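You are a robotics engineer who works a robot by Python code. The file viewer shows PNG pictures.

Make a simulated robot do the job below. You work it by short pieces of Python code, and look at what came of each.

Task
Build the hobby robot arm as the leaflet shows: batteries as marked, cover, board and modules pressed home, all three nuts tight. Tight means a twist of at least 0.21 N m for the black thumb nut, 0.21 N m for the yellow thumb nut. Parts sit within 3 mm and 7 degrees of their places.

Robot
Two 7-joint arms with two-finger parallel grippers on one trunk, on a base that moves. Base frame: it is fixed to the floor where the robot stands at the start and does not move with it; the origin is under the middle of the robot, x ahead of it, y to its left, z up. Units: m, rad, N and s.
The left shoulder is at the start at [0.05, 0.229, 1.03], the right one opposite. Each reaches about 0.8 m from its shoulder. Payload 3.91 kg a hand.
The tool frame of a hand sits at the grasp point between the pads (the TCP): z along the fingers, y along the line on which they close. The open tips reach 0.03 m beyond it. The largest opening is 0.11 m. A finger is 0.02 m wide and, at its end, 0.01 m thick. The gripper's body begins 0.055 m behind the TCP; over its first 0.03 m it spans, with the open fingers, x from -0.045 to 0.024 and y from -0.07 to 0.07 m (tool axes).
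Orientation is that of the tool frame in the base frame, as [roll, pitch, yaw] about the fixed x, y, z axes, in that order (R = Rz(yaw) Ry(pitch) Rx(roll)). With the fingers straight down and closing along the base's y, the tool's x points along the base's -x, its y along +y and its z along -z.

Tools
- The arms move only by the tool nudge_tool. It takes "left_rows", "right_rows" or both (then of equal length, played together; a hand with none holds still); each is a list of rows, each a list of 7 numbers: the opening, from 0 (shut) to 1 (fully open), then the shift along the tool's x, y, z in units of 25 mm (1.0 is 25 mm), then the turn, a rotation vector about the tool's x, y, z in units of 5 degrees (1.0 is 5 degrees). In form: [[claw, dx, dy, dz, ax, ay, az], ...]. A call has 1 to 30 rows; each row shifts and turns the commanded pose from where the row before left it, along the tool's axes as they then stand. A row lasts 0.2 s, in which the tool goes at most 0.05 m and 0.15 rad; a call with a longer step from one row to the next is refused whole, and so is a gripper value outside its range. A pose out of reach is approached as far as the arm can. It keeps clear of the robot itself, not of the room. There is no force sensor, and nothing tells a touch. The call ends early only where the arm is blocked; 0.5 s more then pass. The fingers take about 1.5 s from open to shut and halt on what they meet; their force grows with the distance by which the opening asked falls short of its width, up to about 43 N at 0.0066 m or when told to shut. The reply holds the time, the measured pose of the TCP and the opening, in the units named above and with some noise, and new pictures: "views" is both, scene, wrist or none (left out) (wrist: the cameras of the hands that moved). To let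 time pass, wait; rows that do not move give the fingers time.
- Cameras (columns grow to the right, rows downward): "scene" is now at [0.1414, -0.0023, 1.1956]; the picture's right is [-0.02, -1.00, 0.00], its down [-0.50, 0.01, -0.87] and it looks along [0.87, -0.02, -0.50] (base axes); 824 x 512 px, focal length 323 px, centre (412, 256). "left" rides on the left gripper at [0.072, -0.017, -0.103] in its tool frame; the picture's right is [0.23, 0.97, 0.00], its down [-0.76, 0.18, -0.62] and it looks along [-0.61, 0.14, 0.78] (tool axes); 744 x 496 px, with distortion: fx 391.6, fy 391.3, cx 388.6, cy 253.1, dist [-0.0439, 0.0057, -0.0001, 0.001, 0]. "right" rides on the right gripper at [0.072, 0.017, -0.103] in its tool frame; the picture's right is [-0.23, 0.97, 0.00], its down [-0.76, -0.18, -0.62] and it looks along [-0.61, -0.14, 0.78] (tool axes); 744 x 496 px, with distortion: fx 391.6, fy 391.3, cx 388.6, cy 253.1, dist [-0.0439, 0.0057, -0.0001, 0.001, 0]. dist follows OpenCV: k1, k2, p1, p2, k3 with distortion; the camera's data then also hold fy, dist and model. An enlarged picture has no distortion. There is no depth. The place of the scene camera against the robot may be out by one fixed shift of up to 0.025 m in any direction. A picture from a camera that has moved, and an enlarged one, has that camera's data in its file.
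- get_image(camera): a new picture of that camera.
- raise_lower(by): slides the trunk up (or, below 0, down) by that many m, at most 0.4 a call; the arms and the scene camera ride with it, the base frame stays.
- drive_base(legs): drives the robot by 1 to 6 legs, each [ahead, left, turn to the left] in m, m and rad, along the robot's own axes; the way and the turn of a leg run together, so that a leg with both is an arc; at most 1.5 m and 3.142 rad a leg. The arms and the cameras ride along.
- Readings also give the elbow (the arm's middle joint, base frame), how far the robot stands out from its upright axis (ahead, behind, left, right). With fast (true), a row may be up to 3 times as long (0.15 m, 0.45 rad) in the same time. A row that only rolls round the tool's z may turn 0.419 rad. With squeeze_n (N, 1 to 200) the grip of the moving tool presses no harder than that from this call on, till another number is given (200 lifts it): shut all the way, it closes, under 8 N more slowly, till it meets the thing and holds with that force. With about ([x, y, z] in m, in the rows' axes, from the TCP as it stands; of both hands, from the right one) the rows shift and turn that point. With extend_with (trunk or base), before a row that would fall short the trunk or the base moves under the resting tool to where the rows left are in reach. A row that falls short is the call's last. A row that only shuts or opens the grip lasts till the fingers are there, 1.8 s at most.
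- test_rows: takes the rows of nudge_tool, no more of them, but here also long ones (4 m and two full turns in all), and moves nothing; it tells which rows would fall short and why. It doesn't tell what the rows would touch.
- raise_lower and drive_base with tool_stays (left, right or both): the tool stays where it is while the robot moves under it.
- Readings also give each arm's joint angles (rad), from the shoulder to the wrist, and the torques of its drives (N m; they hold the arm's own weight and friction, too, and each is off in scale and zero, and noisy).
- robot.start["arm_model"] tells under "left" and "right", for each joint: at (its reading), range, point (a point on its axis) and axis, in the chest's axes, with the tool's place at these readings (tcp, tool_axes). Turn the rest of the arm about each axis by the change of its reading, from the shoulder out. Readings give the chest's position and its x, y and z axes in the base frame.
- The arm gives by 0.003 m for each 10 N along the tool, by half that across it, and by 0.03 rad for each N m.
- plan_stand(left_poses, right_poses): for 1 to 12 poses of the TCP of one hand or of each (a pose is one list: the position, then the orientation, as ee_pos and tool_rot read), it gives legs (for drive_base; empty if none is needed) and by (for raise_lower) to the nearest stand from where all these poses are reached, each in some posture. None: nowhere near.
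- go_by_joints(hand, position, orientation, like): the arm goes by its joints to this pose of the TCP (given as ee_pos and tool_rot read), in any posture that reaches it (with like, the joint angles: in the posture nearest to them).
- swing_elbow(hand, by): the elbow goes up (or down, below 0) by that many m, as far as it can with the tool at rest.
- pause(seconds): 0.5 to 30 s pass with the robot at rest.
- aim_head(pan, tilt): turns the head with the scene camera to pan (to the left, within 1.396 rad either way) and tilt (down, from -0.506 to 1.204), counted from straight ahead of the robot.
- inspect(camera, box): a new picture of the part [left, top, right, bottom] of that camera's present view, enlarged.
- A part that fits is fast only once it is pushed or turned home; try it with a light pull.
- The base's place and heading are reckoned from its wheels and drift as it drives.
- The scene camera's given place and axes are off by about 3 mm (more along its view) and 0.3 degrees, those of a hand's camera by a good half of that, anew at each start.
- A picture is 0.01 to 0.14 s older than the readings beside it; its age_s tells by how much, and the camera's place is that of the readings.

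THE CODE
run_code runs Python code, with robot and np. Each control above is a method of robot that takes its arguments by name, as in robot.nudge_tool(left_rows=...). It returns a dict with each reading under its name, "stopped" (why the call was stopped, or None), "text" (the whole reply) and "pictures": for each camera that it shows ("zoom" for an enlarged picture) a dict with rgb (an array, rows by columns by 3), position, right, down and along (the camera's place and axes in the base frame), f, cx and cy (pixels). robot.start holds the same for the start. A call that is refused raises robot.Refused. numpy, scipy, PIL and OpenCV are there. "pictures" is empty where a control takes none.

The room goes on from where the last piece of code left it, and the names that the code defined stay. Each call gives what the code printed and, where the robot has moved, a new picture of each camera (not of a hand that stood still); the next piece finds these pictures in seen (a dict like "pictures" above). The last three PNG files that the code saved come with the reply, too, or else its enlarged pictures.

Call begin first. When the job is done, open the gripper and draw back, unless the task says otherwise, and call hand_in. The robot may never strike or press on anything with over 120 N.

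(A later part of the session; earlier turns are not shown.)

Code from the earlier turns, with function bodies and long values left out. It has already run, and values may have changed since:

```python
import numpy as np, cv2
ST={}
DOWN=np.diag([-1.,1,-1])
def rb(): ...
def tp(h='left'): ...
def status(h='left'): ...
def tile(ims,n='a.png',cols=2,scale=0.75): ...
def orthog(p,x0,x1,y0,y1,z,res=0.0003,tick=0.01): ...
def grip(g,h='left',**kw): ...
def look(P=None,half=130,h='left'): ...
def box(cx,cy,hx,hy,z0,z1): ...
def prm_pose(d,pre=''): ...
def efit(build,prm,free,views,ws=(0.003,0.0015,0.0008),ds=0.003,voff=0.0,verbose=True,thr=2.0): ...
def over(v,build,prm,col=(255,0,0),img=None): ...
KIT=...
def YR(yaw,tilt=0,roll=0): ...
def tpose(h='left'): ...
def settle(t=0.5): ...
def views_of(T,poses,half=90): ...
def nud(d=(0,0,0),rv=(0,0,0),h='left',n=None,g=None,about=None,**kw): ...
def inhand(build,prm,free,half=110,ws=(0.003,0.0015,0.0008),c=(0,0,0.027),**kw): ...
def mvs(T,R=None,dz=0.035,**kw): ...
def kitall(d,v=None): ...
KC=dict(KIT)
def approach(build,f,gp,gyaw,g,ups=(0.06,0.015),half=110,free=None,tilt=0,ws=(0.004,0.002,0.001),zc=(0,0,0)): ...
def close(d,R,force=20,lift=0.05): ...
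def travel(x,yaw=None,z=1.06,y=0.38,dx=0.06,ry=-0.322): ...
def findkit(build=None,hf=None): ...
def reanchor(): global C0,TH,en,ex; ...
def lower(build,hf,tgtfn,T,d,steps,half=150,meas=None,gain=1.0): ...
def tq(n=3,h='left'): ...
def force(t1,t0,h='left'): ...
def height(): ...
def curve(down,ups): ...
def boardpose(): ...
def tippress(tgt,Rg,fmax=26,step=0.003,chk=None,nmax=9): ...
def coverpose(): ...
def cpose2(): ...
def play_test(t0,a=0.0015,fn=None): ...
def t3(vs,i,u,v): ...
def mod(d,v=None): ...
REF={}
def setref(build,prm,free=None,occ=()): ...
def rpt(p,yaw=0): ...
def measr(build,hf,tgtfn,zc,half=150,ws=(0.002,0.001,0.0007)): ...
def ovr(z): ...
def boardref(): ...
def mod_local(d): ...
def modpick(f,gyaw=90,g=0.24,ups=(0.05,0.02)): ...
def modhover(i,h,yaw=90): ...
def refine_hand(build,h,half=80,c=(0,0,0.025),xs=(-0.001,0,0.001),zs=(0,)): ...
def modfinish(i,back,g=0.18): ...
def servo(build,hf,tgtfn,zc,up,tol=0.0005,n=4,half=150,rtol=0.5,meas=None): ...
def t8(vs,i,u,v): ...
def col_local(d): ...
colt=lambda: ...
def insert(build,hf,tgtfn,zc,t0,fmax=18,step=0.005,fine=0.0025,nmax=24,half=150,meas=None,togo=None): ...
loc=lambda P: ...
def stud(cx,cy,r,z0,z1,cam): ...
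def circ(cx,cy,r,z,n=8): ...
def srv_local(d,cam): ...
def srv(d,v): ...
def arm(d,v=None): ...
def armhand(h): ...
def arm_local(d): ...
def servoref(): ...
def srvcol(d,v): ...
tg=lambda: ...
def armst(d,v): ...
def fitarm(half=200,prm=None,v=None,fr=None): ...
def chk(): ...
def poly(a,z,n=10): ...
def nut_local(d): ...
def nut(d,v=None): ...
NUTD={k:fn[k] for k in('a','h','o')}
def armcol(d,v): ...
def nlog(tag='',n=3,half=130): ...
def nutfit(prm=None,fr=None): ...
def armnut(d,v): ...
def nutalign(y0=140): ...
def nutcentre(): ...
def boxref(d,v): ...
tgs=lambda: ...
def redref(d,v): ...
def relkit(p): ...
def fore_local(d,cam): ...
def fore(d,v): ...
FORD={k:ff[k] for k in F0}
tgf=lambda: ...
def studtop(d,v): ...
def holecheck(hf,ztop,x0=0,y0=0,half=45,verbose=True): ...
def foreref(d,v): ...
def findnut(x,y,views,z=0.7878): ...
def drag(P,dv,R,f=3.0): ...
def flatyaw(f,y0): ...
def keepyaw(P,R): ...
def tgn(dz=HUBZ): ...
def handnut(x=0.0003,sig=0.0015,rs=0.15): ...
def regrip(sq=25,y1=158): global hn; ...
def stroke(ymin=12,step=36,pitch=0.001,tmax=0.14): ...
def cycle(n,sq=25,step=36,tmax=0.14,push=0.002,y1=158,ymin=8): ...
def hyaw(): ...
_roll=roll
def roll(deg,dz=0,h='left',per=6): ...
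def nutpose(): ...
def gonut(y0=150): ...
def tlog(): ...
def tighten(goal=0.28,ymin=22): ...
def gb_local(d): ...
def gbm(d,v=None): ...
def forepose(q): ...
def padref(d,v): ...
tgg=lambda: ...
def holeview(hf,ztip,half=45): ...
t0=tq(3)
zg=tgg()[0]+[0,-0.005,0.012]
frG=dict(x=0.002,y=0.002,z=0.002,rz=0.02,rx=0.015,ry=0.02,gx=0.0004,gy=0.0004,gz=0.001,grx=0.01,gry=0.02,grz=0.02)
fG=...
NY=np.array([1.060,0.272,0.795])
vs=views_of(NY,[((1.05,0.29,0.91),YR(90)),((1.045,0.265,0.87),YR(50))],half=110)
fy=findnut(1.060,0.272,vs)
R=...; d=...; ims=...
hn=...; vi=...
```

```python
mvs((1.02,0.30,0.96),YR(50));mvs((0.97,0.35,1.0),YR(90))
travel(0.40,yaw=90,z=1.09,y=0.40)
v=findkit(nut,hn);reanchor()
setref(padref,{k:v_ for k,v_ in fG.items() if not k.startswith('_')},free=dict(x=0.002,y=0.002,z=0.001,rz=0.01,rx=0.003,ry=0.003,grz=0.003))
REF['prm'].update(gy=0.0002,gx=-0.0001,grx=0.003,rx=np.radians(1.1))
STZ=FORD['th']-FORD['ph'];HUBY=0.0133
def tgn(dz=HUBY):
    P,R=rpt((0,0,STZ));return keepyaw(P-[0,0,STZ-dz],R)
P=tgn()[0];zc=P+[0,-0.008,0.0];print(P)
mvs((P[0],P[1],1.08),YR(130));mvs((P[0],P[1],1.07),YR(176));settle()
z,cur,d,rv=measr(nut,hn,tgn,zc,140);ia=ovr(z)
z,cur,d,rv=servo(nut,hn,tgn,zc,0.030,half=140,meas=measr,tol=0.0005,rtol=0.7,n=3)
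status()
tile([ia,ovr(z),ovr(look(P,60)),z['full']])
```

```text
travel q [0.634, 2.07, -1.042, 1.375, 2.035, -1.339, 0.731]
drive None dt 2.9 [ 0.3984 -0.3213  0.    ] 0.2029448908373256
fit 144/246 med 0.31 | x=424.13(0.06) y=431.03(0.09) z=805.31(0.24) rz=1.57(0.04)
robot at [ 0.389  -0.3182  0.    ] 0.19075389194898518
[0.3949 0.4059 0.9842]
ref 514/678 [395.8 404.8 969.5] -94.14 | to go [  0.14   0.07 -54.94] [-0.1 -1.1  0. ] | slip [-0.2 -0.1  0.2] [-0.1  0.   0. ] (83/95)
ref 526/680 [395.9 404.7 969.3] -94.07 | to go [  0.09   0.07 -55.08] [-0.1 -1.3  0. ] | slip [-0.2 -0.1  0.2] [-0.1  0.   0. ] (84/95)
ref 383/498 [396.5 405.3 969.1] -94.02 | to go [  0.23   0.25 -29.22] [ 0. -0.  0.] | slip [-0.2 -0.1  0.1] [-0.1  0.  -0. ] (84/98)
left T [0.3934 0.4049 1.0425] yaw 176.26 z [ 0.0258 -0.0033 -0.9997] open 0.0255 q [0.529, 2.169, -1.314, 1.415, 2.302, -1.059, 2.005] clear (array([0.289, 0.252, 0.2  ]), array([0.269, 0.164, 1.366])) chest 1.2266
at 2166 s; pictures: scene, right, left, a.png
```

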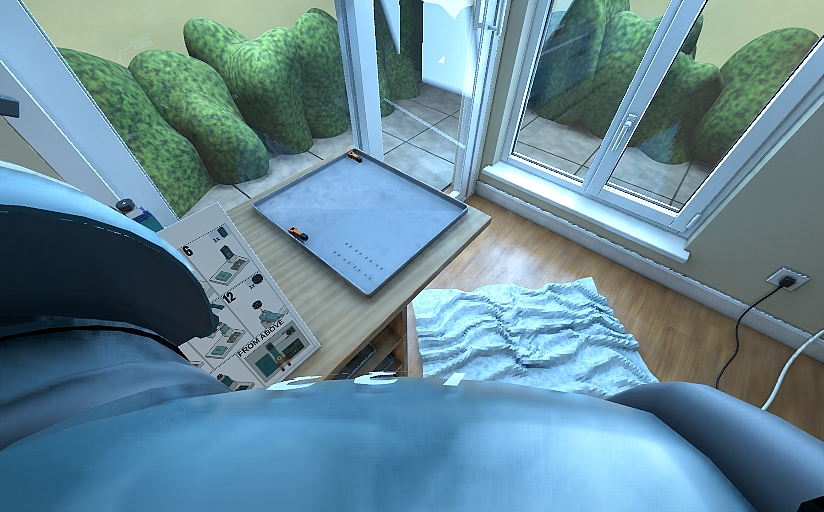

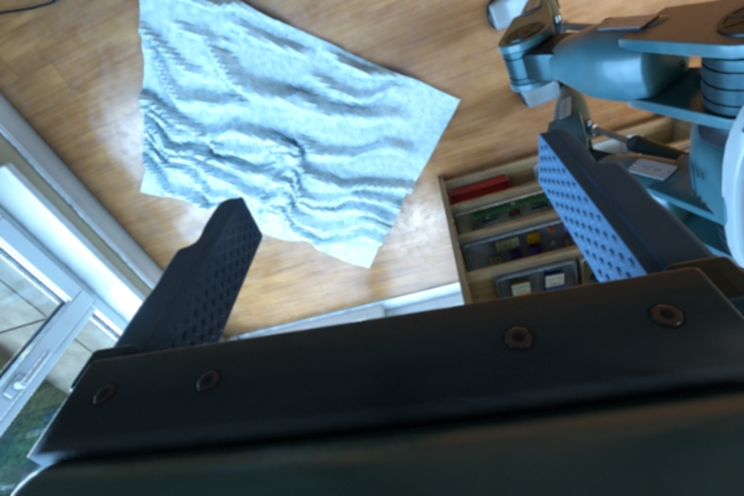

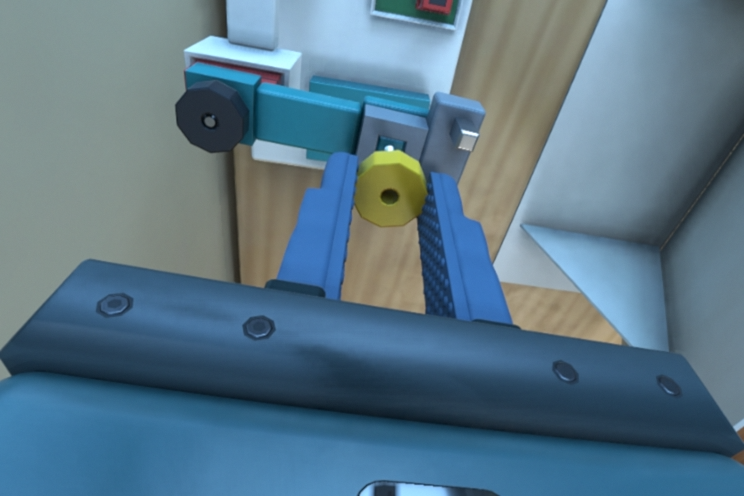

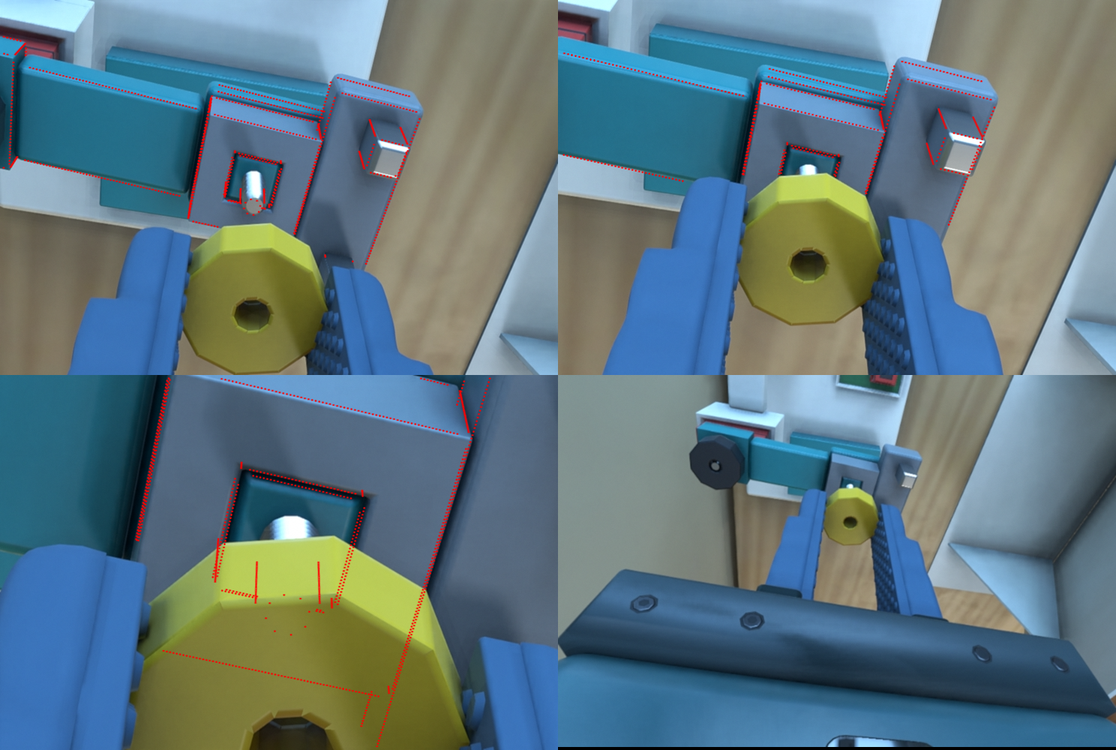

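```python
zs,d=lower(nut,hn,tgn,zc,d,(0.024,0.0205),half=140,gain=0.6,meas=measr)
if np.linalg.norm(d[:2])>0.0005:
    nud((0,0,0.003));nud((0.6*d[0],0.6*d[1],-0.003));settle();z,cur,d,rv=measr(nut,hn,tgn,zc,140)
t0=tq(4)
z,tot,F=insert(nut,hn,tgn,zc,t0,fmax=2.0,step=0.003,fine=0.002,half=140,togo=-d[2]-0.004,meas=measr,nmax=12)
tile([ovr(zs[-1]),ovr(z),look(tgn()[0]+[0,-0.008,0.01],80),z['full']])
```

```text
ref 367/479 [396.2 405.3 969.8] -93.96 | to go [  0.05   0.17 -24.48] [ 0.  -0.2  0. ] | slip [-0.2 -0.1  0.2] [-0.1  0.  -0. ] (86/98)
ref 350/460 [396.9 405.4 970.3] -93.9 | to go [ -0.72  -0.36 -20.77] [-0.  -0.4  0. ] | slip [-0.2 -0.1  0.2] [-0.1  0.   0. ] (86/98)
ref 361/474 [396.9 404.9 969.5] -93.95 | to go [  0.1    0.25 -20.15] [-0.1 -0.5 -0. ] | slip [-0.2 -0.1  0.2] [-0.1  0.  -0. ] (85/98)
pushed 3.0 F [ 0.1  0.1 -1.5] ref 348/447 [397.2 405.3 969.7] -93.91 | to go [  0.1    0.25 -17.2 ] [-0.2 -0.6 -0. ] | slip [-0.2 -0.1  0.2] [-0.1  0.  -0. ] (86/98)
pushed 6.0 F [-0.   0.2 -0.7] ref 345/438 [396.8 405.  970.1] -93.83 | to go [  0.11   0.28 -14.1 ] [-0.3 -0.8  0. ] | slip [-0.2 -0.1  0.2] [-0.1  0.  -0. ] (86/98)
pushed 9.0 F [ 0.3  0.4 -0.1] ref 337/425 [397.4 405.  969.7] -93.76 | to go [  0.3    0.13 -11.15] [-0.2 -0.8  0. ] | slip [-0.2 -0.1  0.2] [-0.1  0.  -0. ] (85/98)
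pushed 12.0 F [ 0.3  1.1 -0.8] ref 322/418 [396.8 404.9 970.2] -94.01 | to go [-0.2   0.35 -7.91] [-0.4 -0.9  0. ] | slip [-0.3 -0.1  0.2] [ 0.  -0.  -0.1] (86/98)
pushed 15.0 F [-0.2  0.4  3. ] ref 327/418 [397.2 406.1 968.9] -93.89 | to go [-0.18  0.47 -7.48] [-0.7 -0.9 -0. ] | slip [-0.3 -0.1  0.2] [ 0.  -0.  -0.1] (84/98)
at 2180 s; pictures: scene, left, a.png
```

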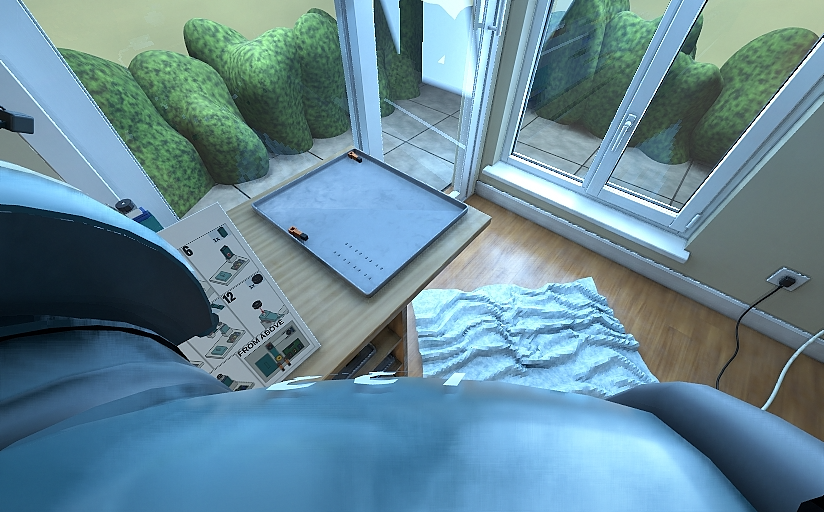

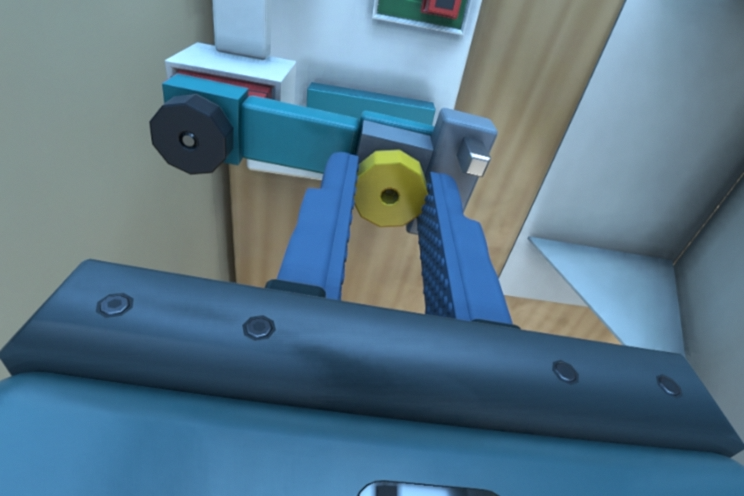

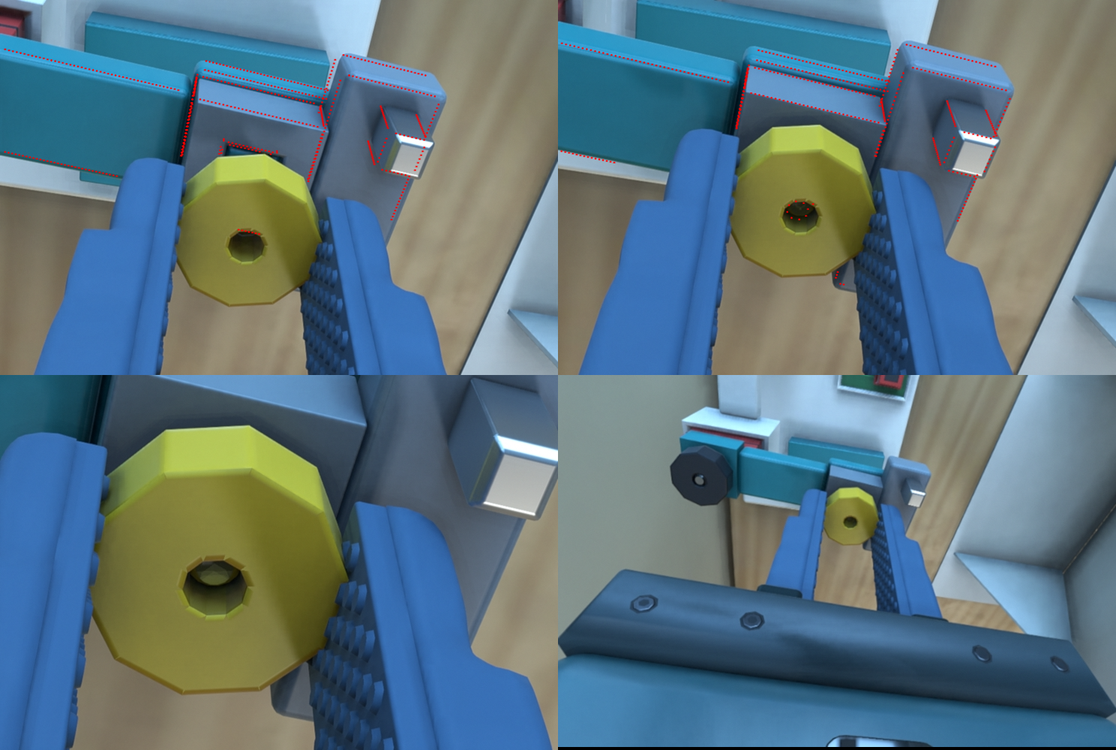

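```python
TOT=[0];ims=[]
def roll(deg,dz=0,h='left',per=6):
    y=hyaw()-deg
    assert not(tp()[1]>0.445 and (y>184 or y<-4)) and -60<y<215,('camera would face the wall',y)
    return _roll(deg,dz,h,per)
for i,a in enumerate([6,6,6,6,6,6,9,9,12,12,12,12,12,12,9,9,6,6,6,6,6,6]):
    roll(a,0.001*a/360);TOT[0]+=a;a1=ST['left_joint torques'][6]-t0[6];t=tq(1);print('[%d %.2f %.2f %s]'%(hyaw(),a1,t[6]-t0[6],force(t,t0).round(0)),end=' ')
    if TOT[0] in(18,36,135,150): ims.append(look(tgn()[0]+[0,-0.012,0.01],100))
    if a1<-0.2 and t[6]-t0[6]<-0.12: print('TORQUE');break
print();z,t,F,d=nlog(n=1,half=140)
tile(ims)
```

```text
[170 -0.11 -0.03 [-0. -0.  3.]] [164 -0.02 -0.01 [0. 1. 3.]] [158 -0.03 0.02 [-0.  1.  4.]] [152 -0.05 -0.04 [-1.  1.  3.]] [146 -0.05 -0.00 [-1.  1.  2.]] [140 -0.04 -0.03 [-1.  0.  3.]] [131 -0.00 -0.05 [-1.  0.  4.]] [122 -0.07 -0.03 [-1.  0.  4.]] [109 -0.04 0.06 [-1.  0.  5.]] [98 -0.04 -0.00 [-2.  0.  4.]] [86 -0.06 -0.01 [-2.  0.  4.]] [74 -0.03 0.03 [-2. -0.  6.]] [62 -0.01 0.03 [-3.  1.  6.]] [50 -0.06 -0.02 [-4.  1.  6.]] [40 -0.09 -0.03 [-3.  1.  5.]] [32 -0.06 -0.07 [-3.  2.  6.]] [25 -0.08 -0.03 [-4.  1.  7.]] [20 -0.07 -0.07 [-4.  1.  8.]] [14 -0.05 -0.02 [-4.  1.  8.]] [7 -0.01 -0.06 [-4.  2.  7.]] [1 -0.05 -0.06 [-4.  1.  7.]] [-3 0.09 -0.00 [-3.  2.  7.]] 
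 tot 180 yaw -3.9 j7 0.02 F [-3.3  2.1  7.6] z 1020.4 ref 221/407 [396.4 405.7 967.9] -93.77 | to go [ 0.9   0.25 -8.1 ] [-1.  -1.3 -0.1] | slip [-0.2  0.   0.1] [-0.1 -0.  -0.2] (85/98)
at 2205 s; pictures: scene, left, a.png
```

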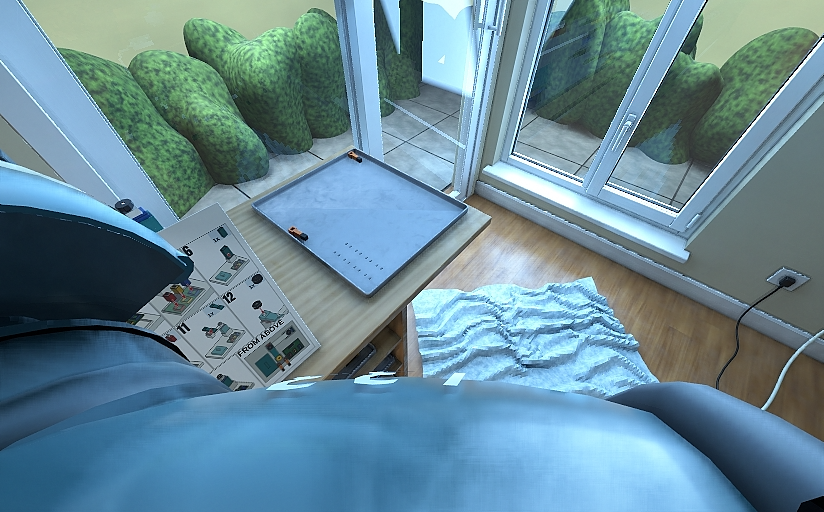

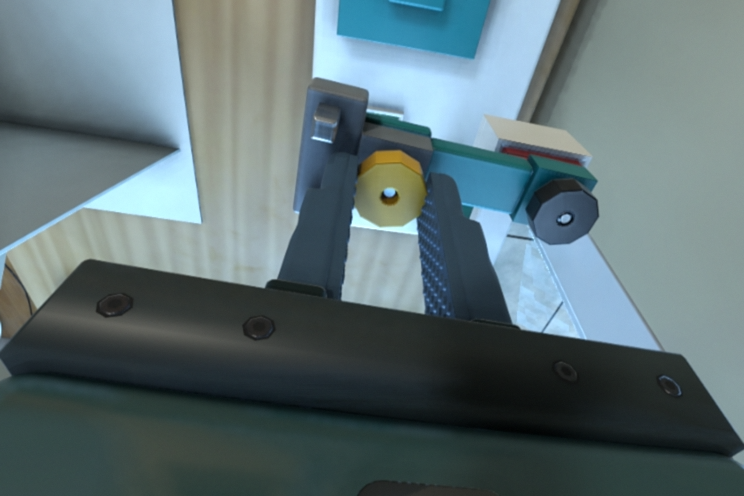

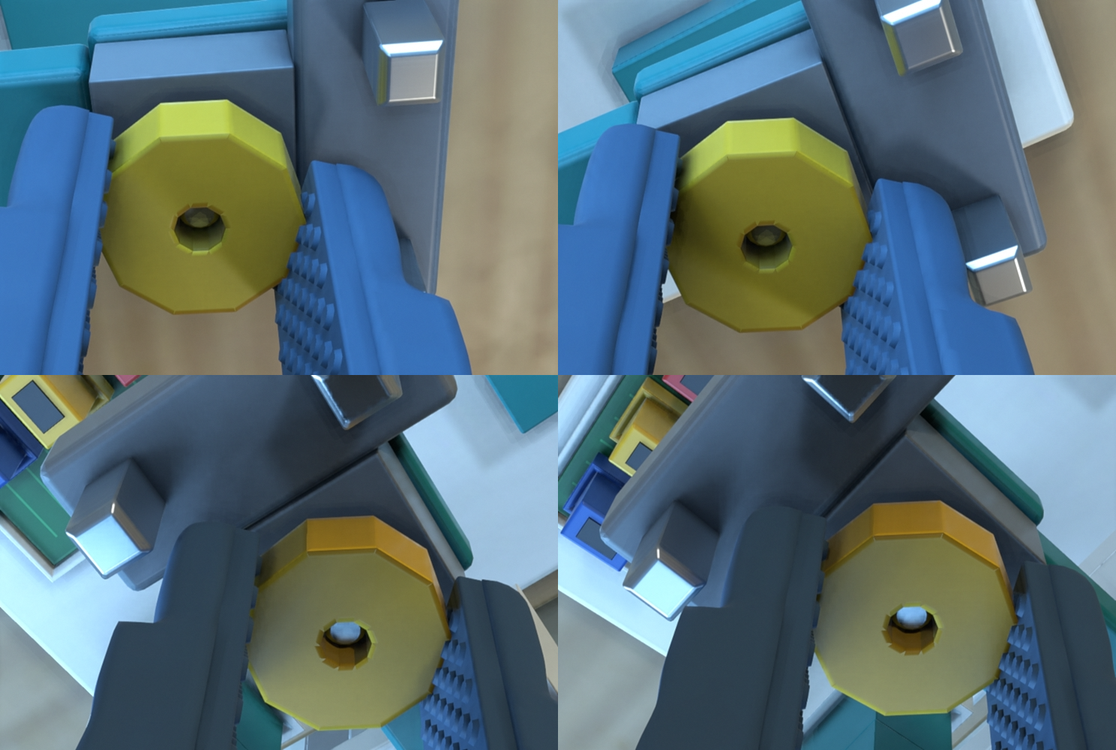

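```python
NZ=-0.0310
def regripY(sq=25,ytar=176):
    global hn
    grip(0.31);roll(0,-0.017);roll(hyaw()-ytar,per=16);roll(0,0.017);settle()
    for i in range(3):
        g,vi=handnut();R=tpose()[1]
        e=R@DOWN@np.array([g['x']-0.0003,g['y'],0]);e[2]=np.clip(g['z']-NZ,-0.002,0.002);dr=np.degrees(g['rz'])+90
        print('free',(prm_pose(g)[0]*1000).round(1),round(dr,1),g['_in'],end=' ')
        assert g['_in']>70,'nut not found'
        if (np.linalg.norm(e[:2])<0.0009 and abs(e[2])<0.001) or i==2: break
        nud(e*0.7);settle()
    grip(0.0,squeeze_n=sq);settle();w=ST['left_opening'];hn,vi=handnut(sig=0.0008)
    print('held',(prm_pose(hn)[0]*1000).round(1),'opening',w,'yaw',round(hyaw(),1))
def cycleY(n,sq=25,step=36,tmax=0.14,push=0.002):
    global t0
    ims=[];ok=True
    for k in range(n):
        regripY(sq);roll(0,push);ok=stroke(ymin=-8,step=step,tmax=tmax);z,t,F,d=nlog(n=1,half=140);ims.append(look(tgn()[0]+[0,0,0.01],90))
        if not ok or hyaw()>2: return False,ims
        roll(0,-push)
    return ok,ims
roll(0,-0.002)
ok,ims=cycleY(4,push=0.002)
status();tile(ims[-4:])
```

```text
free [ -2.1   0.5 -30.8] -2.1 115 free [ -0.3   0.1 -30.8] -2.1 111 held [ -0.4   0.  -30.8] opening 0.0252 yaw 176.0
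[216 -0.05 0.07 [-2.  0.  4.]] [252 0.01 0.07 [-2.  0.  3.]] [288 0.07 -0.00 [-4.  1.  5.]] [324 -0.03 0.07 [-5.  1.  6.]] [360 0.03 0.02 [-4.  1.  6.]] lag -3.0
 tot 360 yaw -3.9 j7 0.02 F [-5.4  1.2  6.7] z 1019.6 ref 272/407 [397.3 405.  968.2] -92.93 | to go [-0.44  0.26 -8.15] [-1. -1. -0.] | slip [-0.  -0.1  0.1] [-0.  -0.1 -0.1] (77/96)
free [ -1.2   0.1 -31.5] -3.1 117 free [  0.4   0.1 -30.8] -3.0 116 held [  0.3  -0.  -30.8] opening 0.0253 yaw 176.1
[396 -0.03 0.03 [-1.  1.  3.]] [432 -0.08 0.08 [-3.  0.  4.]] [468 -0.03 -0.02 [-3.  1.  6.]] [504 0.01 -0.08 [-4.  1.  7.]] [540 -0.06 -0.00 [-4.  1.  8.]] lag -3.6
 tot 540 yaw -4.0 j7 0.03 F [-4.6  1.1  7.9] z 1020.1 ref 253/404 [398.1 405.2 968.2] -92.17 | to go [-0.46  0.2  -7.91] [-0.9 -0.8 -0.1] | slip [-0.1 -0.1  0.1] [-0.  -0.  -0.1] (81/98)
free [ -0.5  -0.2 -31.2] -3.7 116 held [ -0.5  -0.  -31.2] opening 0.0252 yaw 176.1
[576 -0.07 0.05 [-2.  0.  3.]] [612 -0.11 0.05 [-2.  2.  3.]] [648 -0.03 0.02 [-4.  0.  6.]] [684 0.01 -0.00 [-4.  0.  8.]] [720 0.01 0.04 [-5.  1.  8.]] lag -4.4
 tot 720 yaw -3.9 j7 -0.08 F [-4.7  0.7  8.3] z 1020.1 ref 265/403 [397.8 405.8 968.7] -92.07 | to go [-0.13  0.06 -7.34] [-0.9 -0.8 -0. ] | slip [-0.1 -0.1  0. ] [-0.1 -0.1 -0.1] (82/98)
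free [ -1.2   0.5 -31.5] -4.3 115 free [ -0.6  -0.2 -31.6] -4.0 117 held [ -0.6  -0.1 -31.6] opening 0.025 yaw 176.0
[756 0.02 -0.05 [-2.  0.  3.]] [792 -0.05 0.12 [-2.  0.  4.]] [828 -0.06 -0.04 [-4.  0.  5.]] [864 -0.06 -0.05 [-5.  0.  7.]] [900 -0.14 -0.00 [-4.  1.  7.]] lag -4.6
 tot 900 yaw -4.2 j7 0.01 F [-4.8  0.8  7.1] z 1021.0 ref 264/404 [398.3 405.1 969. ] -91.49 | to go [-0.17  0.17 -6.76] [-1.  -0.6 -0. ] | slip [-0.1 -0.1 -0. ] [-0.1 -0.1 -0.1] (83/98)
left T [0.3988 0.404  1.0212] yaw 355.94 z [ 0.0233  0.004  -0.9997] open 0.025 q [0.998, 2.089, -1.452, 1.426, 1.932, -1.222, -0.976] clear (array([0.245, 0.216, 0.199]), array([0.23 , 0.169, 1.303])) chest 1.2268
at 2274 s; pictures: scene, left, a.png
```

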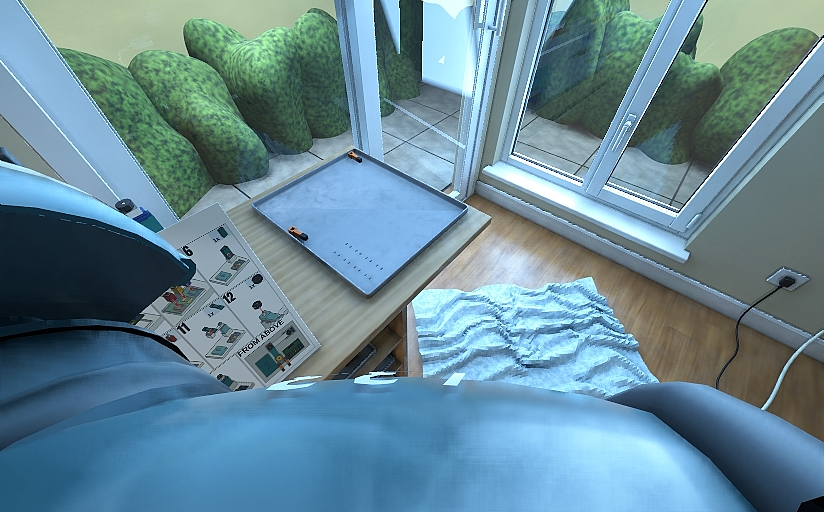

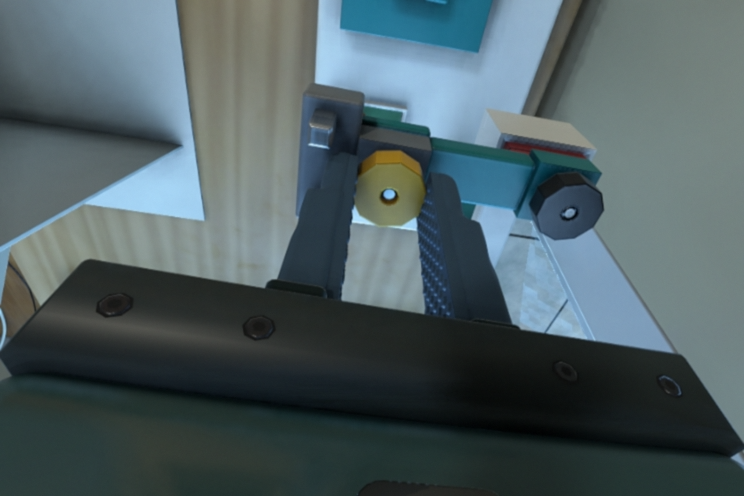

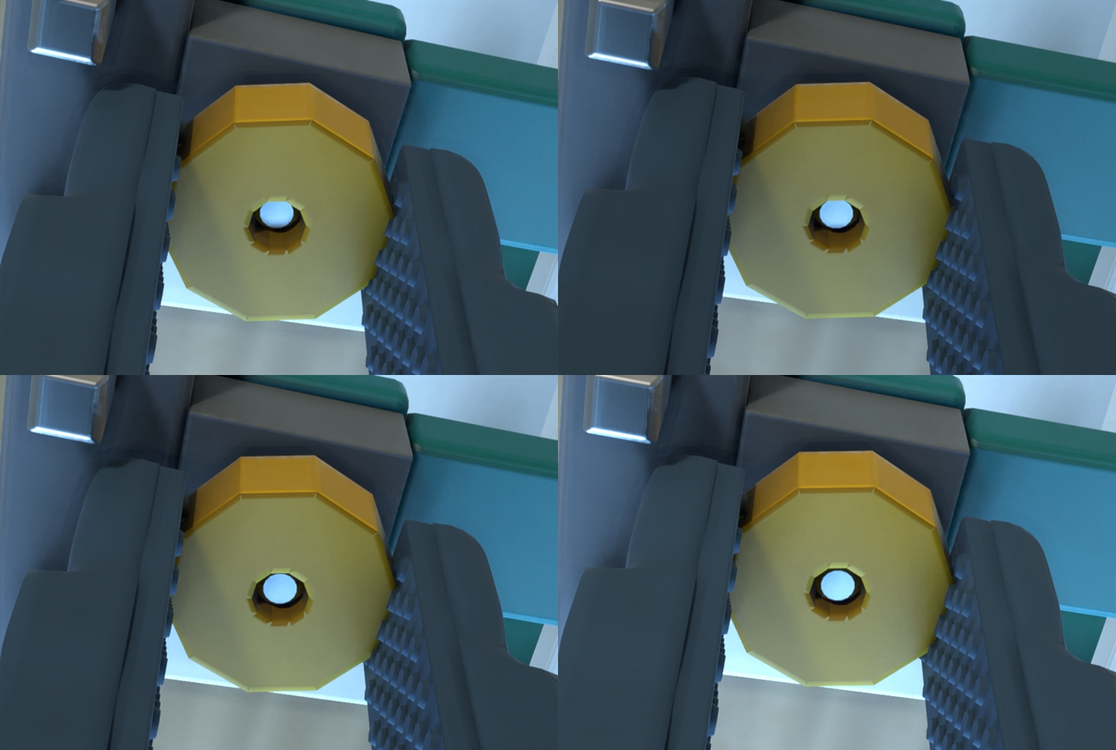

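```python
roll(0,-0.001)
ok,ims=cycleY(2,push=0.001)
if ok:
    ok,ims2=cycleY(2,sq=200,step=18,push=0.001,tmax=0.15);ims+=ims2
print(ok,hyaw());status();tile(ims[-4:])
```

```text
free [ -1.7   0.4 -32.1] -4.6 121 free [ -0.8  -0.3 -31.6] -4.6 119 free [  0.9   0.  -31.1] -4.5 118 held [  0.8  -0.1 -31.1] opening 0.025 yaw 175.8
[936 -0.00 0.01 [-2.  0.  2.]] [972 -0.03 0.01 [-3. -1.  4.]] [1008 -0.02 0.02 [-5. -0.  4.]] [1044 -0.05 0.03 [-5.  1.  5.]] [1080 -0.07 -0.03 [-5.  2.  7.]] lag -4.4
 tot 1080 yaw -4.2 j7 0.01 F [-6.   1.7  6.4] z 1021.2 ref 225/424 [397.4 403.8 969.1] -91.0 | to go [-4.37  0.08 -7.44] [-1.  -0.6 -0. ] | slip [-0.  -0.1  0. ] [-0.  -0.1 -0.1] (80/98)
free [ -0.2   0.4 -31.7] -5.4 119 held [ -0.2  -0.1 -31.6] opening 0.025 yaw 176.0
[1116 -0.08 0.04 [-1. -0.  0.]] [1152 -0.04 0.08 [-2. -0.  2.]] [1188 -0.07 0.03 [-4. -0.  4.]] [1224 -0.01 0.02 [-5.  1.  5.]] [1260 0.03 -0.07 [-5.  1.  7.]] lag -5.3
 tot 1260 yaw -3.7 j7 0.01 F [-5.7  1.4  7.4] z 1020.7 ref 220/428 [396.8 403.5 969.6] -90.51 | to go [-4.33 -0.05 -6.62] [-0.9 -0.7 -0. ] | slip [-0.  -0.1 -0.1] [ 0.  -0.1 -0.1] (84/96)
free [ -1.2   0.8 -32.3] -5.4 115 free [ -0.3   0.1 -31.8] -5.7 115 held [ -0.3  -0.1 -31.7] opening 0.025 yaw 175.9
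[1278 -0.07 0.01 [-2. -1.  0.]] [1296 -0.01 -0.08 [-3. -0.  1.]] [1314 -0.08 0.05 [-2.  0.  1.]] [1332 -0.05 -0.03 [-2.  1.  3.]] [1350 -0.02 0.01 [-4.  1.  3.]] [1368 -0.07 -0.08 [-4.  1.  3.]] [1386 -0.09 -0.01 [-5.  0.  7.]] [1404 -0.21 -0.12 [-5.  1.  6.]] TORQUE
 tot 1404 yaw 31.8 j7 -0.08 F [-5.3  0.9  6.4] z 1019.2 ref 175/425 [396.5 403.2 967.9] -91.42 | to go [-5.16  1.31 -6.27] [-0.6 -0.9 -0. ] | slip [-0.  -0.1  0.1] [ 0.1 -0.1  0. ] (81/90)
False 31.80839590723801
left T [0.3998 0.4026 1.0192] yaw 31.81 z [ 0.0229  0.0029 -0.9997] open 0.0247 q [0.92, 2.091, -1.436, 1.435, 1.977, -1.175, -0.353] clear (array([0.254, 0.22 , 0.197]), array([0.235, 0.169, 1.314])) chest 1.2285
at 2327 s; pictures: scene, left, a.png
```

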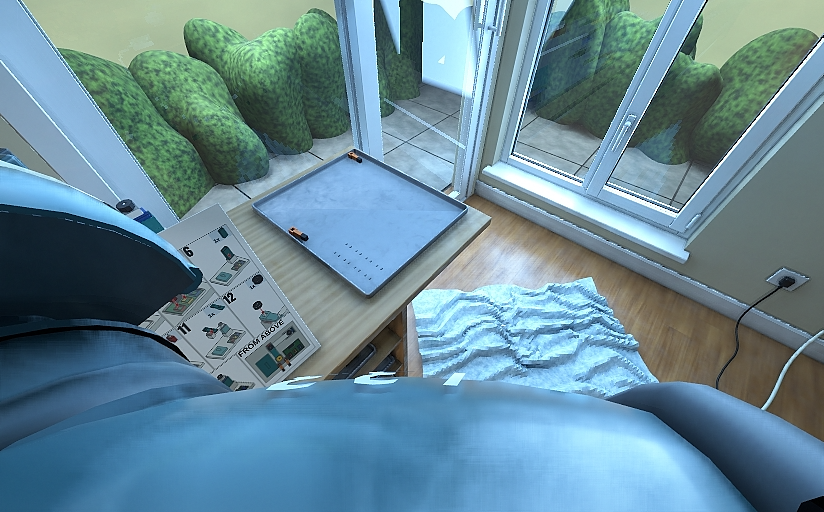

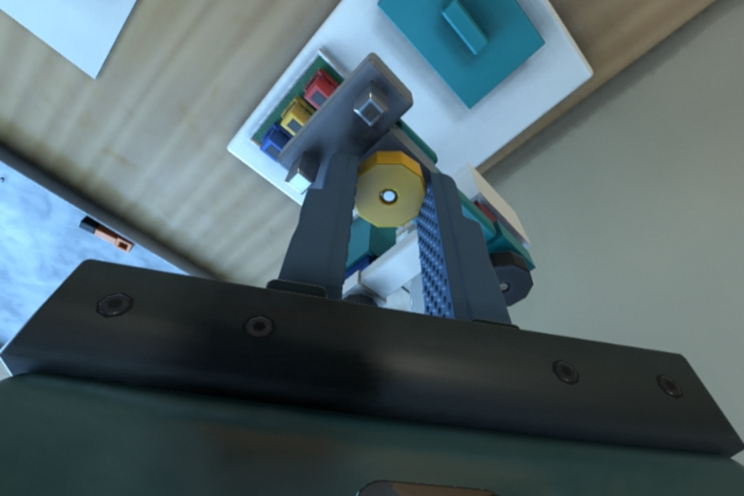

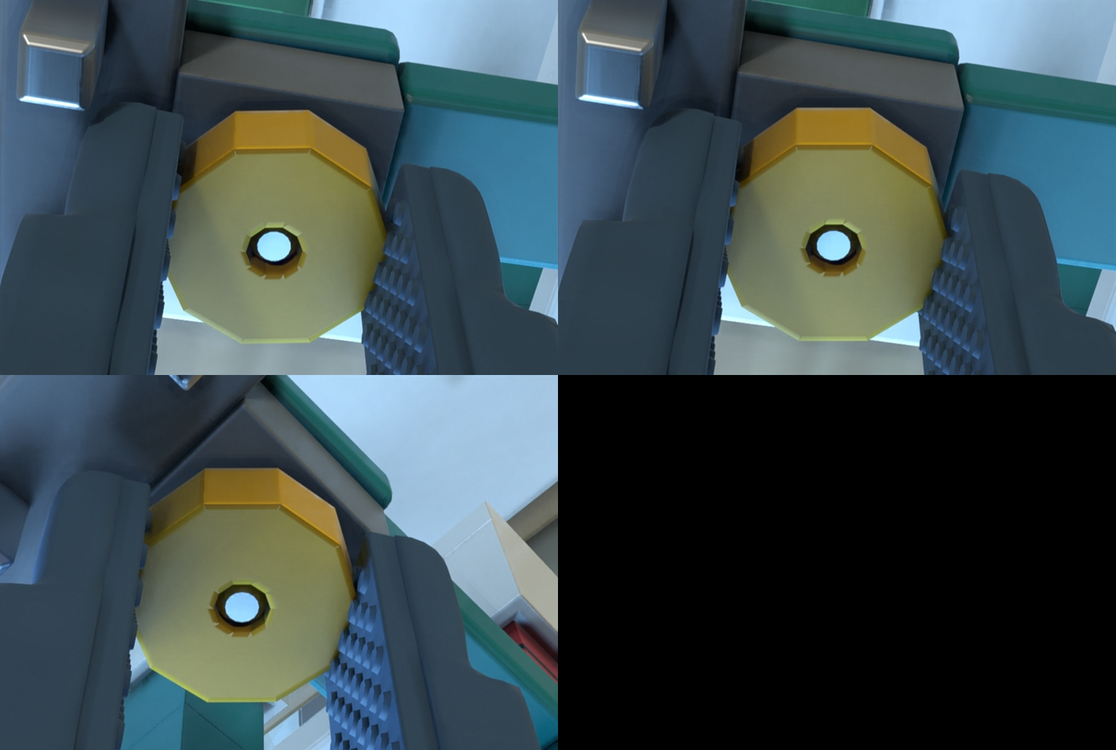

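```python
g,vi=handnut();P,R=tpose();c=P+R@DOWN@prm_pose(g)[0];print(c)
q=REF['prm'];q.update(nx=0,ny=0,nz=0.0133+0.0047,nrz=0,x=c[0]+0.0003,y=c[1],z=c[2]-0.0180,rx=np.radians(1.3),ry=np.radians(0.5),grz=0)
REF['free']=dict(x=0.002,y=0.002,z=0.001,rz=0.02,grz=0.02,nrz=0.03);zc=c+[0,0,-0.005]
z,_,_,_=tlog();ims=[ovr(z)]
for i in range(3):
    roll(11.5);z,tp_,tm,lag=tlog()
ims.append(ovr(z))
roll(-2);roll(0,-0.001);regripY(200,ytar=176);roll(0,0.001);print(tq(3)-t0)
ok,z=tighten(goal=0.31,ymin=50);print(ok)
tile(ims+[ovr(z),z['full']])
```

```text
[0.4001 0.4022 0.9879]
yaw 31.8 j7 first -0.10 then -0.046 F [-5.2  0.8  5.6] lag -4.8 | ref [400.9 401.8 970.1] rz -91.09 grz -0.01 360 497
yaw 20.5 j7 first -0.14 then -0.133 F [-6.6  0.6  6.3] lag -4.6 | ref [400.5 402.8 970.4] rz -91.34 grz 0.04 359 532
yaw 8.9 j7 first -0.24 then -0.116 F [-6.1  1.   5.9] lag -4.9 | ref [400.4 403.8 970.8] rz -91.86 grz -0.71 380 549
yaw -2.5 j7 first -0.24 then -0.146 F [-6.4  0.9  6.2] lag -5.1 | ref [400.7 403.3 970.5] rz -91.79 grz -1.31 365 518
free [ -0.5   0.1 -32.1] -2.5 118 free [  0.4   0.9 -31.5] -2.4 115 held [  0.5  -0.1 -31.3] opening 0.025 yaw 176.0
[ 0.2358 -0.0725 -0.1333  0.2575 -0.0042  0.0608 -0.0192]
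yaw 166.6 j7 first -0.18 then -0.136 F [-2.5  0.5  1.3] lag -1.8 | ref [401.5 404.3 969.1] rz -90.53 grz -1.88 350 511
yaw 156.2 j7 first -0.27 then -0.156 F [-3.1  0.4  2.7] lag -1.9 | ref [401.3 403.5 969.3] rz -90.98 grz -0.85 387 553
yaw 146.2 j7 first -0.33 then -0.196 F [-3.7  0.5  2.5] lag -1.7 | ref [401.5 403.8 969.6] rz -91.07 grz -1.09 374 543
yaw 140.3 j7 first -0.24 then -0.179 F [-3.3 -0.1  2.9] lag -3.4 | ref [401.6 403.9 969.2] rz -91.08 grz -1.84 333 525
yaw 130.4 j7 first -0.34 then -0.206 F [-4.1  0.5  2.5] lag -2.0 | ref [401.4 403.8 969.8] rz -91.42 grz -2.57 378 510
yaw 124.1 j7 first -0.31 then -0.229 F [-4.4  0.6  2.5] lag -2.2 | ref [400.8 403.3 969.6] rz -91.33 grz -2.66 375 512
yaw 118.4 j7 first -0.45 then -0.269 F [-5.5 -0.3  3.3] lag -4.7 | ref [401.2 403.7 968.9] rz -91.64 grz -3.26 353 476
yaw 112.5 j7 first -0.38 then -0.259 F [-5.5  0.6  2.9] lag -4.8 | ref [399.9 403.6 969. ] rz -92.05 grz -3.14 355 449
yaw 106.7 j7 first -0.41 then -0.266 F [-6.4 -0.5  3.7] lag -0.8 | ref [400.7 404.5 969.3] rz -92.08 grz -3.27 366 463
yaw 100.7 j7 first -0.39 then -0.336 F [-6.5  0.3  2.8] lag -0.5 | ref [400.3 403.9 969.4] rz -91.85 grz -3.87 405 485
yaw 94.5 j7 first -0.45 then -0.303 F [-7.3 -0.2  3.5] lag -1.2 | ref [400.6 404.8 969.1] rz -91.90 grz -3.89 419 492
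True
at 2369 s; pictures: scene, left, a.png
```

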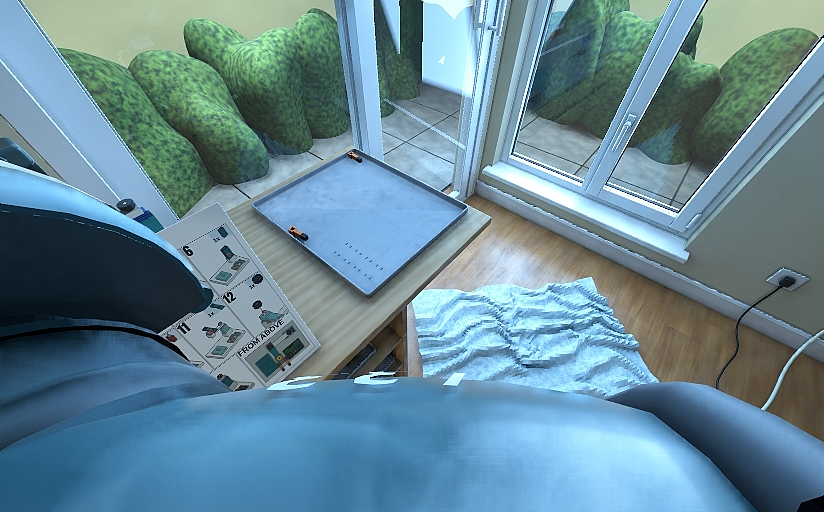

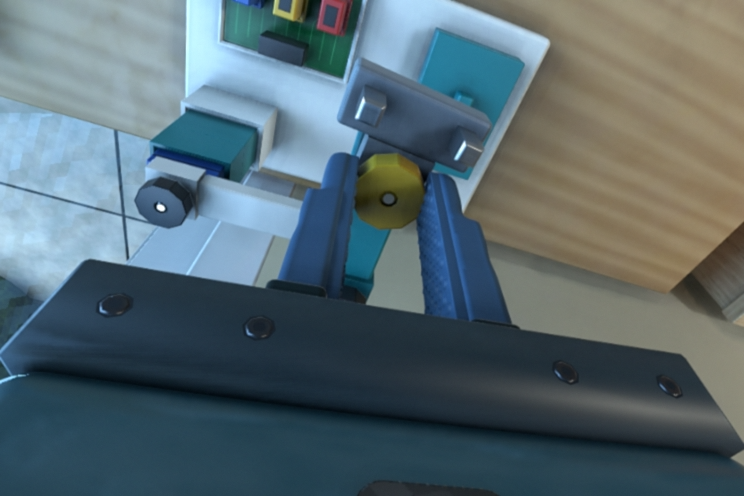

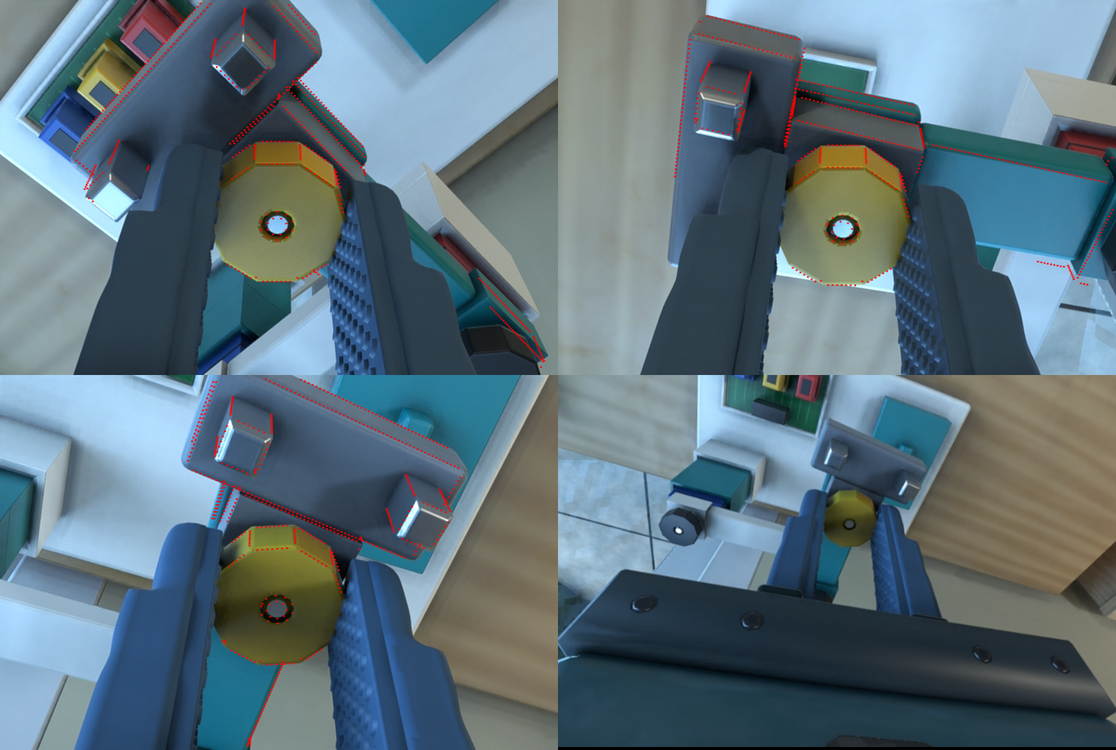

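```python
for i in range(2):
    roll(6);z,tp_,tm,lag=tlog()
    if np.degrees(REF['prm']['grz'])<-5.5: break
roll(-3);z,_,_,_=tlog();roll(-1.5);z,_,_,_=tlog()
nud((0,0,0.001));grip(0.34);settle();nud((0,0,0.03),n=2);settle()
roll(-18)
for i in range(3):
    roll(6);a=ST['left_joint torques'][6]-t0[6];print('free first %.2f then %.3f'%(a,tq(4)[6]-t0[6]))
grip(0.7)
vs=views_of(zg,[((0.40,0.395,1.07),YR(88)),((0.43,0.395,1.06),YR(150)),((0.37,0.40,1.06),YR(20))],half=150)
fb=findnut(REF['prm']['x'],REF['prm']['y'],vs[:1],z=0.9885)
frG.update(nx=0.0003,ny=0.0003,nz=0.001,nrz=0.05,grz=0.04)
fG=efit(padref,dict(REF['prm'],grz=np.radians(-2.5),nrz=fb['rz']-REF['prm']['rz']),frG,vs,ws=(0.003,0.002,0.001,0.0006),ds=0.0015,voff=0.0007)
status();tile([over(w,padref,fG) for w in fG['_views']]+[vs[0]['full']])
```

```text
yaw 88.8 j7 first -0.44 then -0.326 F [-7.2  0.1  3.8] lag -1.3 | ref [401.  404.3 969.1] rz -91.81 grz -4.23 422 488
yaw 82.5 j7 first -0.47 then -0.269 F [-7.6 -0.1  4.4] lag -2.3 | ref [400.4 405.5 970.2] rz -91.97 grz -4.48 415 490
yaw 84.9 j7 first 0.10 then 0.091 F [-3.7 -1.2  3. ] lag -2.7 | ref [401.4 403.9 970.6] rz -90.81 grz -4.98 280 497
yaw 86.3 j7 first 0.11 then 0.087 F [-3.2 -0.9  3.3] lag -2.1 | ref [401.7 403.8 968.5] rz -90.28 grz -3.76 388 485
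free first -0.00 then 0.008
free first -0.08 then -0.020
free first -0.06 then 0.005
nut [399.9 404.3 988.2] 29.8 114 123
fit 1269/1518 med 0.14 | x=401.43(0.40) y=404.23(0.42) z=969.41(0.48) rz=-90.60(0.09) rx=1.55(0.24) ry=0.76(0.18) gx=-0.03(0.12) gy=-0.35(0.09) gz=1.64(0.19) grx=0.04(0.30) gry=-0.69(0.25) grz=-3.56(0.12) nx=-0.02(0.12) ny=-0.15(0.12) nz=18.66(0.20) nrz=119.89(0.50)
left T [0.3695 0.4005 1.0599] yaw 20.35 z [ 0.0045 -0.0064 -1.    ] open 0.077 q [0.937, 2.182, -1.386, 1.435, 1.986, -1.29, -0.613] clear (array([0.268, 0.242, 0.194]), array([0.219, 0.152, 1.326])) chest 1.2274
at 2398 s; pictures: scene, left, a.png
```

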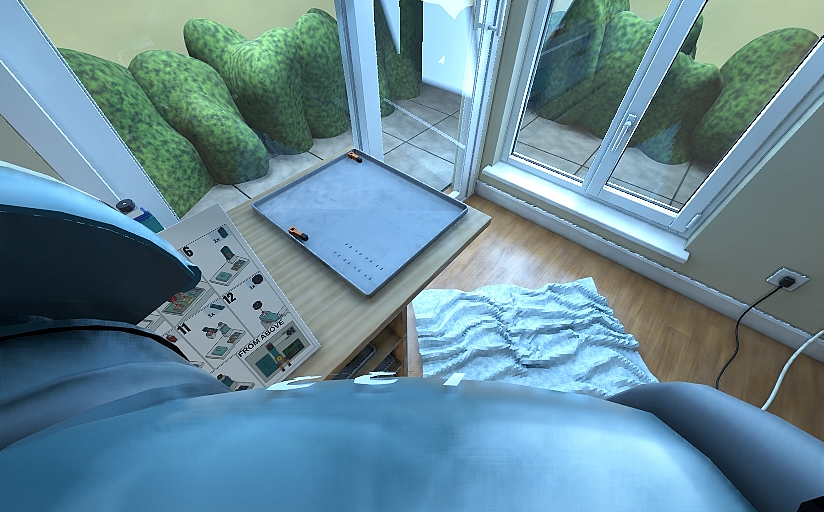

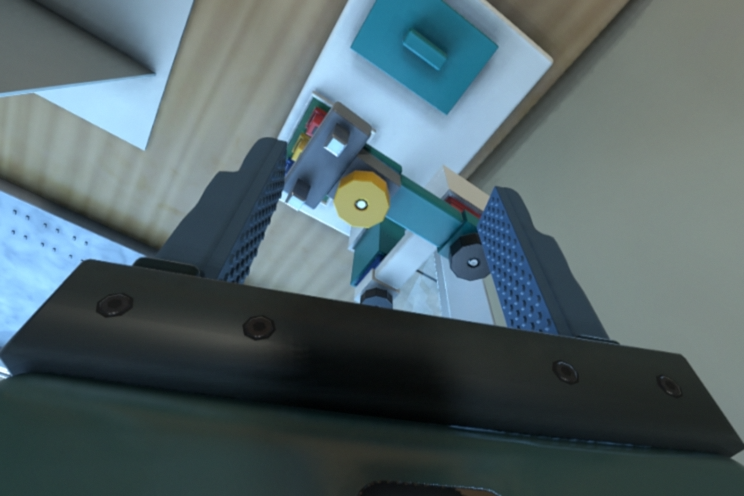

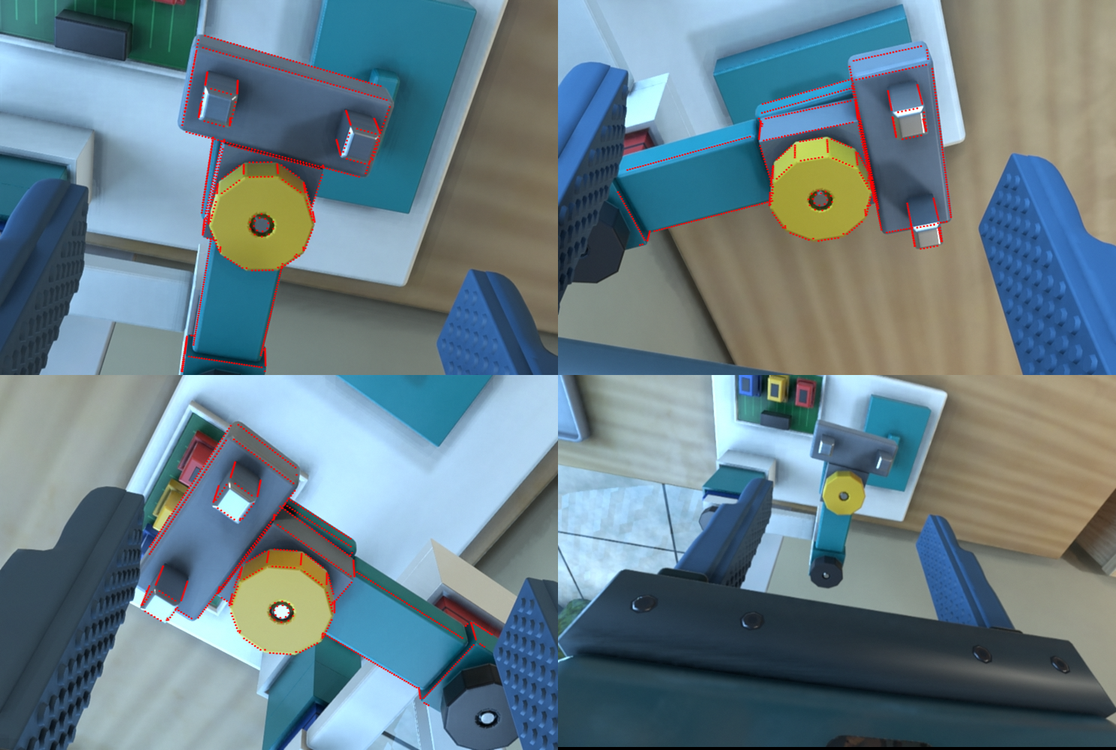

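```python
mvs((0.40,0.41,1.085),YR(60));mvs((0.47,0.40,1.085),YR(90));grip(0.5)
KC.update(z=0.8033,rz=KIT['rz']-np.radians(0.6));v=findkit();v=findkit();im=over(v,kitall,KC);reanchor()
travel(0.74,yaw=90,z=1.085,y=0.40)
O1=np.array([0.742,0.308,0.795])
mvs((0.79,0.34,1.0),YR(90))
vs=views_of(O1,[((0.75,0.325,0.91),YR(90)),((0.745,0.30,0.875),YR(90)),((0.755,0.305,0.875),YR(140)),((0.755,0.305,0.875),YR(180))],half=100)
status();tile(vs+[im],scale=0.9)
```

```text
fit 221/281 med 0.19 | x=424.25(0.05) y=433.21(0.06) z=804.07(0.21) rz=0.17(0.03)
fit 224/281 med 0.18 | x=424.27(0.05) y=433.20(0.06) z=804.32(0.21) rz=0.17(0.04)
robot at [ 0.3982 -0.318   0.    ] 0.2030183271512157
travel q [0.632, 2.084, -1.063, 1.41, 2.049, -1.306, 0.744]
drive None dt 2.6 [ 0.7391 -0.3198  0.    ] 0.2100183271512157
left T [0.754  0.3049 0.8767] yaw 179.89 z [ 0.003   0.0036 -1.    ] open 0.0551 q [0.363, 1.969, -1.477, 1.74, 2.033, -0.503, 2.454] clear (array([0.267, 0.167, 0.187]), array([0.647, 0.193, 1.323])) chest 1.2268
at 2418 s; pictures: scene, right, left, a.png
```

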